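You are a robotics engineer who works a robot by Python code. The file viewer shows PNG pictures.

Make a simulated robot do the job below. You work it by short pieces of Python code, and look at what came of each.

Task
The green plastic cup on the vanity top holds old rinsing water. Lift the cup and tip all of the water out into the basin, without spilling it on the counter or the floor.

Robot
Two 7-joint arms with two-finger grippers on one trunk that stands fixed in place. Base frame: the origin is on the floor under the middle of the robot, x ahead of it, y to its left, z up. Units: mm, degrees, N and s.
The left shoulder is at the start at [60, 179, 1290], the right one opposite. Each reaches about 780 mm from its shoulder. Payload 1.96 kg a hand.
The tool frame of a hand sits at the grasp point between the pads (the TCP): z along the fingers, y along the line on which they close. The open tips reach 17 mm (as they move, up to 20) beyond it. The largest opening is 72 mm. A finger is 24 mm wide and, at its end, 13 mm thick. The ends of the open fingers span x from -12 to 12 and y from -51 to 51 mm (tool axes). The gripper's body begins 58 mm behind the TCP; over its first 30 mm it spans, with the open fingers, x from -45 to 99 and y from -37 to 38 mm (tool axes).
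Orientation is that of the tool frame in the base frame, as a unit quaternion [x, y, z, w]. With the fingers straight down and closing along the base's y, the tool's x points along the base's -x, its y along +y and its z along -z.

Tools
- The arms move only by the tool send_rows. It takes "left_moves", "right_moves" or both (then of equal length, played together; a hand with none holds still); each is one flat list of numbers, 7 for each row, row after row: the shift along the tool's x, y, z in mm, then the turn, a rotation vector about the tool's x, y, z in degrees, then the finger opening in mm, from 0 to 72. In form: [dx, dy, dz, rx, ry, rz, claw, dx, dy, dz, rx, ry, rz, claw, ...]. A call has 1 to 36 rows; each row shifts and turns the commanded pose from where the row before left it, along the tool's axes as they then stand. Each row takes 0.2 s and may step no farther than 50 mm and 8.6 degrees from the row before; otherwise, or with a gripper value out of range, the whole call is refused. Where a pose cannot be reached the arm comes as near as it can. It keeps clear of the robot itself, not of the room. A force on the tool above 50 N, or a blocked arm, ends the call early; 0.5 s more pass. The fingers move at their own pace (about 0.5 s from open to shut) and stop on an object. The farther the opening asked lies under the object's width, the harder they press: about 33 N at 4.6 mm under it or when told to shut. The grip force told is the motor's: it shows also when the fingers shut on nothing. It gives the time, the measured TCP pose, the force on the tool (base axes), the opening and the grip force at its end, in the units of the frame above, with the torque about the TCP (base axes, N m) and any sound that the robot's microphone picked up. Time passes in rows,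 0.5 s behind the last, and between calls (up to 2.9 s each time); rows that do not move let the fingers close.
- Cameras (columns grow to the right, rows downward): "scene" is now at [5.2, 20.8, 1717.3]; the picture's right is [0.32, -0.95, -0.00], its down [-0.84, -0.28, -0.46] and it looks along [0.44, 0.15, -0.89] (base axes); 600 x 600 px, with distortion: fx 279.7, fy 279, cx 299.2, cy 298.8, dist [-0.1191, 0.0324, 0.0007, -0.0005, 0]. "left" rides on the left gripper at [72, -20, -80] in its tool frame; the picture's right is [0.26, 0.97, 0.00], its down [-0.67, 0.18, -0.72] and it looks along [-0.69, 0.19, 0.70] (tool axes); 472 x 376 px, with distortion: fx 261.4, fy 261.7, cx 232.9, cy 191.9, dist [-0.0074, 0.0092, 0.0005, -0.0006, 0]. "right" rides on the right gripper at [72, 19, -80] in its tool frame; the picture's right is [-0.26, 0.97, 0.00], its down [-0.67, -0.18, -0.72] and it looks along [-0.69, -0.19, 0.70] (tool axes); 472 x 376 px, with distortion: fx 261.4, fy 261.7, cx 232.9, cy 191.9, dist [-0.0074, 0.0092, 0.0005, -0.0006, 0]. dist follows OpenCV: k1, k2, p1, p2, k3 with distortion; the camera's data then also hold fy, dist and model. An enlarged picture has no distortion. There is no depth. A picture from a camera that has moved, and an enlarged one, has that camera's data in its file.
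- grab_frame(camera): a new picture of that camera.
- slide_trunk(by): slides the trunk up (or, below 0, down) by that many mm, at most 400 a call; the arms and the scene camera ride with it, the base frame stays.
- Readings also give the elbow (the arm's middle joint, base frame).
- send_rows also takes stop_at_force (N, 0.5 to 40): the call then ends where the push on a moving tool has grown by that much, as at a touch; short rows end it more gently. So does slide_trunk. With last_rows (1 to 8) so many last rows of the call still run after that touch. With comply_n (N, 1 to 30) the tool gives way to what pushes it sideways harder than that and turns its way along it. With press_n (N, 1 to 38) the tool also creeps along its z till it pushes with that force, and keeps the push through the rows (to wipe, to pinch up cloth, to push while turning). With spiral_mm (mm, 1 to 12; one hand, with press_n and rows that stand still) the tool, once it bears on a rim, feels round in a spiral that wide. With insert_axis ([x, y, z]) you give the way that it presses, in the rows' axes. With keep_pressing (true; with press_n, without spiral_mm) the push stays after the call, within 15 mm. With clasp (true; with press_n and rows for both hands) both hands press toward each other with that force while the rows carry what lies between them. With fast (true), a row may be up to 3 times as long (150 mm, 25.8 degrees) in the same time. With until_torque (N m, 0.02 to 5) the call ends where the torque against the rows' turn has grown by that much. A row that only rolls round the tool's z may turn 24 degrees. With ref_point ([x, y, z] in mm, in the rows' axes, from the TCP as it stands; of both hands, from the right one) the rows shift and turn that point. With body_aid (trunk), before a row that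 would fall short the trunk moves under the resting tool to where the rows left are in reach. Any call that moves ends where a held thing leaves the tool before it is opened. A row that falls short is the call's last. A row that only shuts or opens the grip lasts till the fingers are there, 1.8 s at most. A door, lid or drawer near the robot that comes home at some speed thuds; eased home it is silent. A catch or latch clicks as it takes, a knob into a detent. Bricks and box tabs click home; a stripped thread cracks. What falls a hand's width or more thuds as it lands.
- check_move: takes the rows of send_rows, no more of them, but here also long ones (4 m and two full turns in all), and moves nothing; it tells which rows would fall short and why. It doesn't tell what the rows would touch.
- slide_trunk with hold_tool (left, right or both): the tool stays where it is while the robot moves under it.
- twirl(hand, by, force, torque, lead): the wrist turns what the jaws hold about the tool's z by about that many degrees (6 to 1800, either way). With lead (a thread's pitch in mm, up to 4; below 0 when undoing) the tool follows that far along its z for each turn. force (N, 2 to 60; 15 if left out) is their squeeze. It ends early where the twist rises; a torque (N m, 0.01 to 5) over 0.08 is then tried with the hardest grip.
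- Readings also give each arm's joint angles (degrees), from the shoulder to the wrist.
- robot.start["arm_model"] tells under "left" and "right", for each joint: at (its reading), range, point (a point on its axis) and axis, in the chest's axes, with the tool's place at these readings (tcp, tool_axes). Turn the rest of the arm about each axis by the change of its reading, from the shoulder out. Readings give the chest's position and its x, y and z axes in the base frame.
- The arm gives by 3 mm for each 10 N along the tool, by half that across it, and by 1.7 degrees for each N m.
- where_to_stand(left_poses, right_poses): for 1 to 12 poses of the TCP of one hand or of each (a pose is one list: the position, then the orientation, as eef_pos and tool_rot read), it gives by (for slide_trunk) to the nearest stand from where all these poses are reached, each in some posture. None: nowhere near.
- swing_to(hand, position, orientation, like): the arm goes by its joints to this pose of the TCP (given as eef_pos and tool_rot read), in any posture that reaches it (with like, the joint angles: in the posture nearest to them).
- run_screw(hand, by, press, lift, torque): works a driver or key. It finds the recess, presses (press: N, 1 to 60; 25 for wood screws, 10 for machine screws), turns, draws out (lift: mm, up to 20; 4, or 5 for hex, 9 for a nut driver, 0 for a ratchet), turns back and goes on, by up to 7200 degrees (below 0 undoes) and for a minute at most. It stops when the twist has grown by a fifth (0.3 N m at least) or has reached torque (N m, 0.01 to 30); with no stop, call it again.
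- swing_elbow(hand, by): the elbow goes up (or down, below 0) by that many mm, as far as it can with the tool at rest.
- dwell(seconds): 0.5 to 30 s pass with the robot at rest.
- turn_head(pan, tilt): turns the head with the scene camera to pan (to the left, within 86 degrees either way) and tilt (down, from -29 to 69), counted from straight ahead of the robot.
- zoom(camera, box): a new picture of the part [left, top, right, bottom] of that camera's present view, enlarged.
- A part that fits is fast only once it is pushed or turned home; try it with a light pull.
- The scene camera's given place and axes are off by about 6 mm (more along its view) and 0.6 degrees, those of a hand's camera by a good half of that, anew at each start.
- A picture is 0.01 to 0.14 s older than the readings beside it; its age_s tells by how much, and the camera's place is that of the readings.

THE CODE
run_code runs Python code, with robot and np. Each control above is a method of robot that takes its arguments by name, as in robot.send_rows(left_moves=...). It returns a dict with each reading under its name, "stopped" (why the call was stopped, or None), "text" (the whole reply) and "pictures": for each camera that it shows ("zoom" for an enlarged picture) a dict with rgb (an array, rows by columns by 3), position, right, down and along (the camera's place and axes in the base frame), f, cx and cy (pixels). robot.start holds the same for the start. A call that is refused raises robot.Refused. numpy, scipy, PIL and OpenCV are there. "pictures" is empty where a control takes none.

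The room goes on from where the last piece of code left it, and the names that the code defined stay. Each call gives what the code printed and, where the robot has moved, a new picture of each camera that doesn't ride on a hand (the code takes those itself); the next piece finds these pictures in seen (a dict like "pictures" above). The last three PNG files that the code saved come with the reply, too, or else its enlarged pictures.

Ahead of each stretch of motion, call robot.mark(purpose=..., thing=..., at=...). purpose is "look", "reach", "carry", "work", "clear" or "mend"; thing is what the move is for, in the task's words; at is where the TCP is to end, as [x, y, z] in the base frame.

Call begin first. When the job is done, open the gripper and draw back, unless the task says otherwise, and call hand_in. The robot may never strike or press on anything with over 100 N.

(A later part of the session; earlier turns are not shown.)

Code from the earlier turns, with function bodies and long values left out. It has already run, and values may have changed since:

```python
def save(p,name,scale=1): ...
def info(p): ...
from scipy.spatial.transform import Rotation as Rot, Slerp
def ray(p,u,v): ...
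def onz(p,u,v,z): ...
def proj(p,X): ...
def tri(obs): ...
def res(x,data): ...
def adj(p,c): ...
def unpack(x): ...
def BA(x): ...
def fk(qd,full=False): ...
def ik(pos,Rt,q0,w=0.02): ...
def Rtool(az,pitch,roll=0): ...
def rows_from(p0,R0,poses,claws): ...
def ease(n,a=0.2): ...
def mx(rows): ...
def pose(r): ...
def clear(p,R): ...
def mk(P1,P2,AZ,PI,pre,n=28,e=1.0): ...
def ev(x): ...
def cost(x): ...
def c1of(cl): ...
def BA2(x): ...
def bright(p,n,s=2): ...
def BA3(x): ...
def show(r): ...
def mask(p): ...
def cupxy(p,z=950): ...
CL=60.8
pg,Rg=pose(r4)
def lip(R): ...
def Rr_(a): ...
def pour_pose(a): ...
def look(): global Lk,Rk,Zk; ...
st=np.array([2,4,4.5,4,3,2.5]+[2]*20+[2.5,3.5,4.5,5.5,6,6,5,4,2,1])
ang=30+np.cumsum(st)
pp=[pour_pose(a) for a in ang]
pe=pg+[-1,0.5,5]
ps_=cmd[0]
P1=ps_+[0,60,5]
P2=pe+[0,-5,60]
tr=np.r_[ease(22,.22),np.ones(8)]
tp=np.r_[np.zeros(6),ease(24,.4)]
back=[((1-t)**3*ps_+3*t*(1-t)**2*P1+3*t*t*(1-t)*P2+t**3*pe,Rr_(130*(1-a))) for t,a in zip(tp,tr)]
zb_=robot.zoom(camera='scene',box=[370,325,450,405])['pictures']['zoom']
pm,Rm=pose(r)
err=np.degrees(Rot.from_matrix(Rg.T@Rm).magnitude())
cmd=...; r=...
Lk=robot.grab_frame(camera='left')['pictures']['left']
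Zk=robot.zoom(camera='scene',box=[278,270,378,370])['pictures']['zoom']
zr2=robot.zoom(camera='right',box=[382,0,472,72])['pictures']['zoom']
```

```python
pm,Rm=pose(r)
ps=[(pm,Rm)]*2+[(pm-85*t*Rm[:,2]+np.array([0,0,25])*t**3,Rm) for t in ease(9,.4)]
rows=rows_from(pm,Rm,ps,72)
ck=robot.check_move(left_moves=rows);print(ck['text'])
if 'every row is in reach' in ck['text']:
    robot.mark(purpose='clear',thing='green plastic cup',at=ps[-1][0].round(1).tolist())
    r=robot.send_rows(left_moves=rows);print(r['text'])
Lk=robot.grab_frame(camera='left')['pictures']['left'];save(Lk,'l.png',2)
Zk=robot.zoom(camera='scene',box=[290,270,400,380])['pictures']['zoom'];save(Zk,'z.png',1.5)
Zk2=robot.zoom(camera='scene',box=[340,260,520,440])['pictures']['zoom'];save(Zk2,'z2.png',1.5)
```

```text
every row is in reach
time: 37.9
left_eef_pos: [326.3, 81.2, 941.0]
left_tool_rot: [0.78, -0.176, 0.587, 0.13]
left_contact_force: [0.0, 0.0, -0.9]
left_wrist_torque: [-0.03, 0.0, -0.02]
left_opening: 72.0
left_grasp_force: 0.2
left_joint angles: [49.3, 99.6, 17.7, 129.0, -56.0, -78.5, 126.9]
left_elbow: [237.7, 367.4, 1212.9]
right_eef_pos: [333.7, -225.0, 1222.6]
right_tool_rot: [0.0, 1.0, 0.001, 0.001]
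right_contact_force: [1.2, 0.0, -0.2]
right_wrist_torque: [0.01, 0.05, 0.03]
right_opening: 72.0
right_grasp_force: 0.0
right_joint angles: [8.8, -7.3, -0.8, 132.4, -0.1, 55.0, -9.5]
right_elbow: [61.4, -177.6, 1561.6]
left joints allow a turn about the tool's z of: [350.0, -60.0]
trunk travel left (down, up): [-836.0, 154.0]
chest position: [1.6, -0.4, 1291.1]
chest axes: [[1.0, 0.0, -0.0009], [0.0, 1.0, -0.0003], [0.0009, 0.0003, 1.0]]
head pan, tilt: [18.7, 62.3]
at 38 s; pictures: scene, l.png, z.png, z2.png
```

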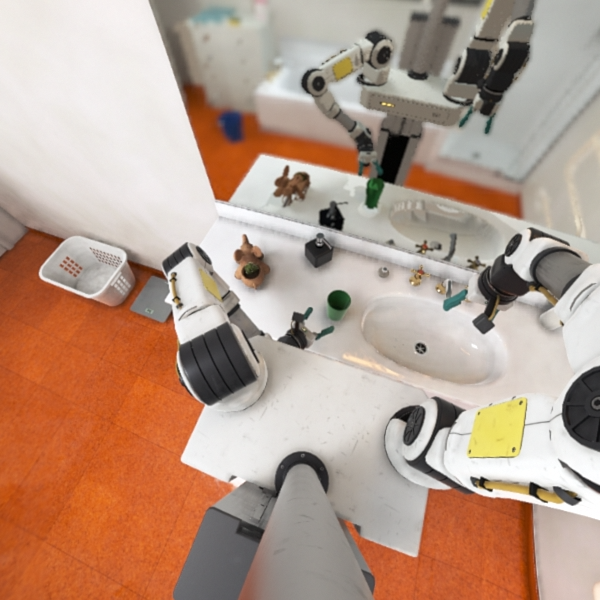

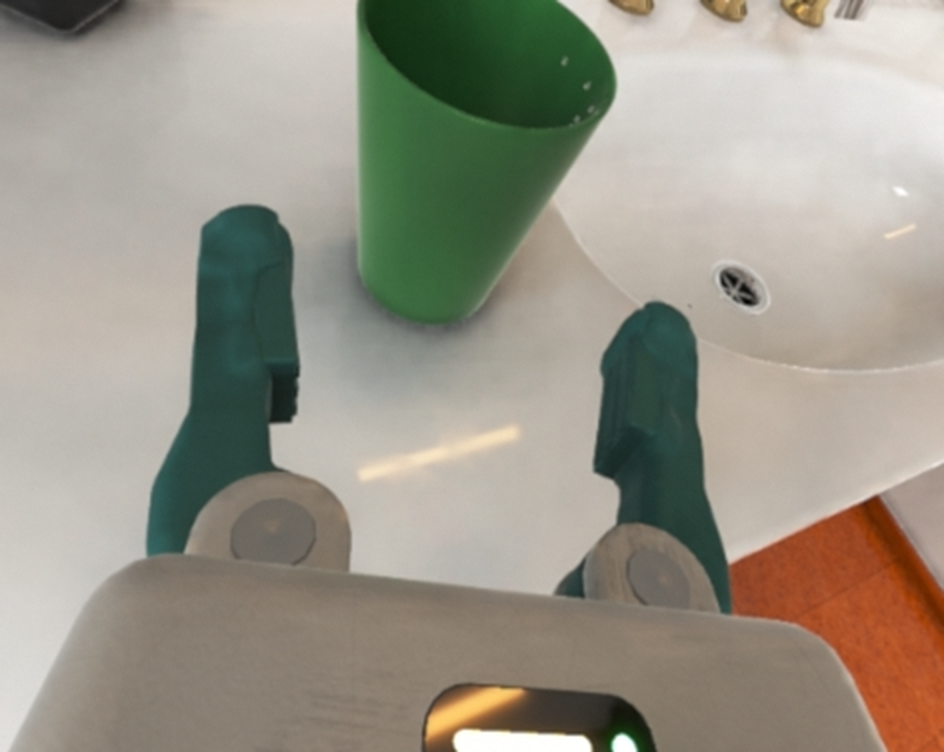

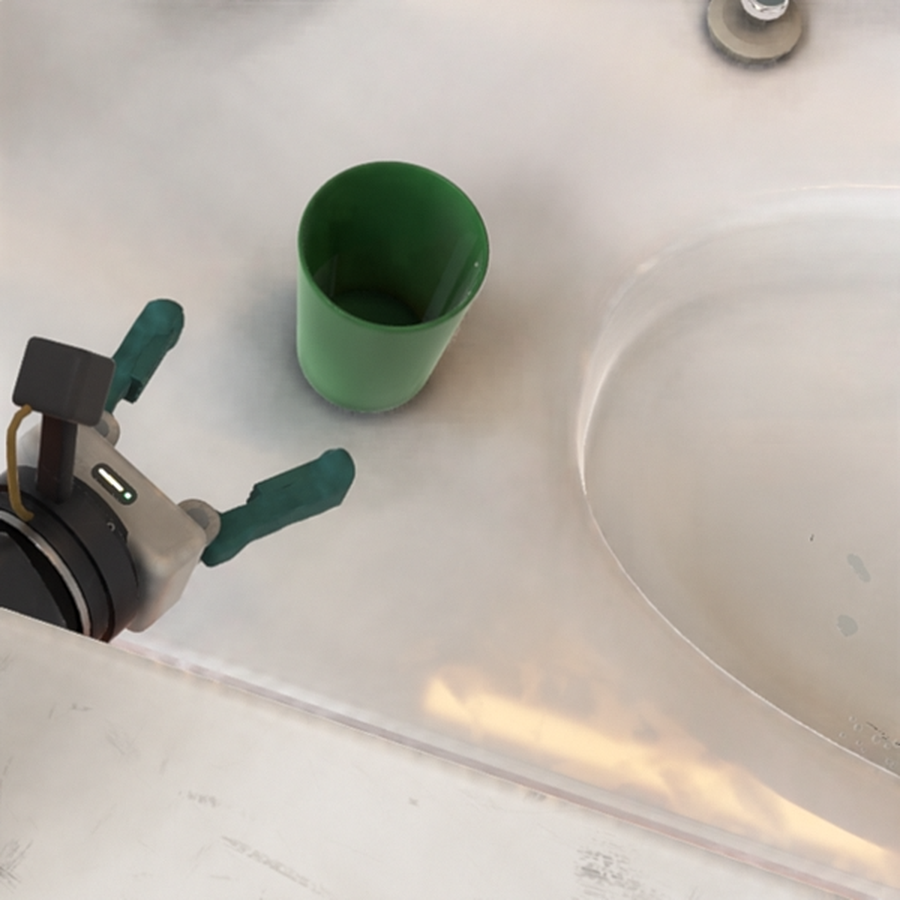

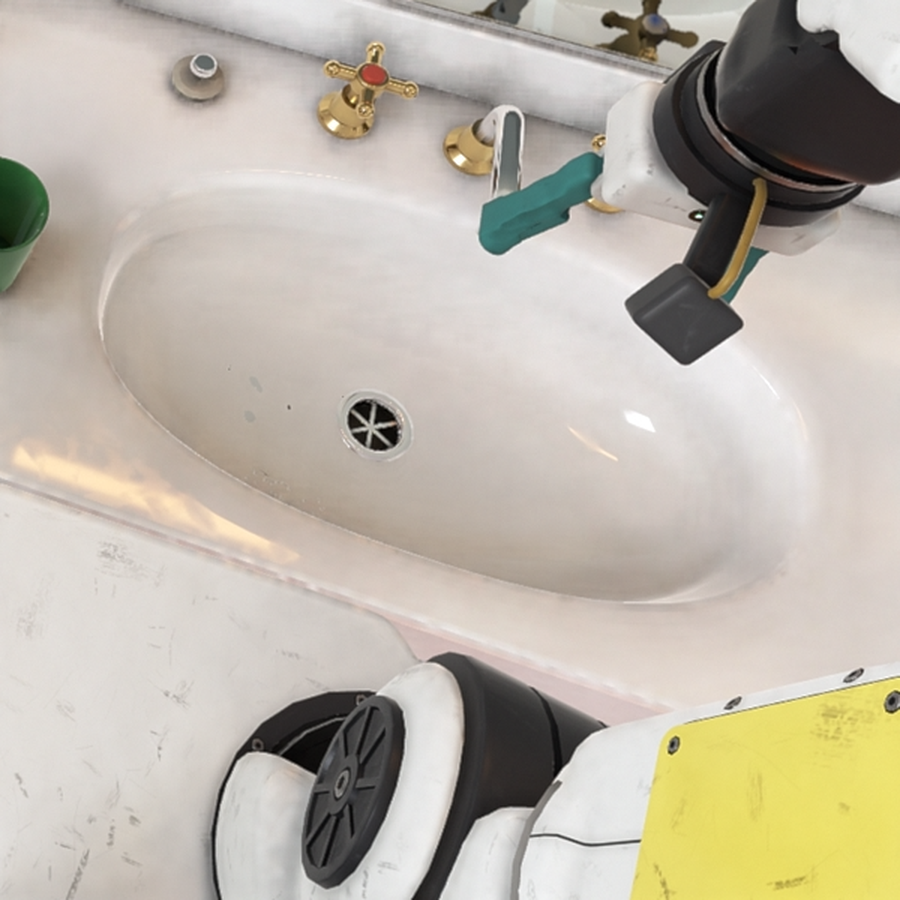

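Request:
hand_in()

```text
Handed in.
```

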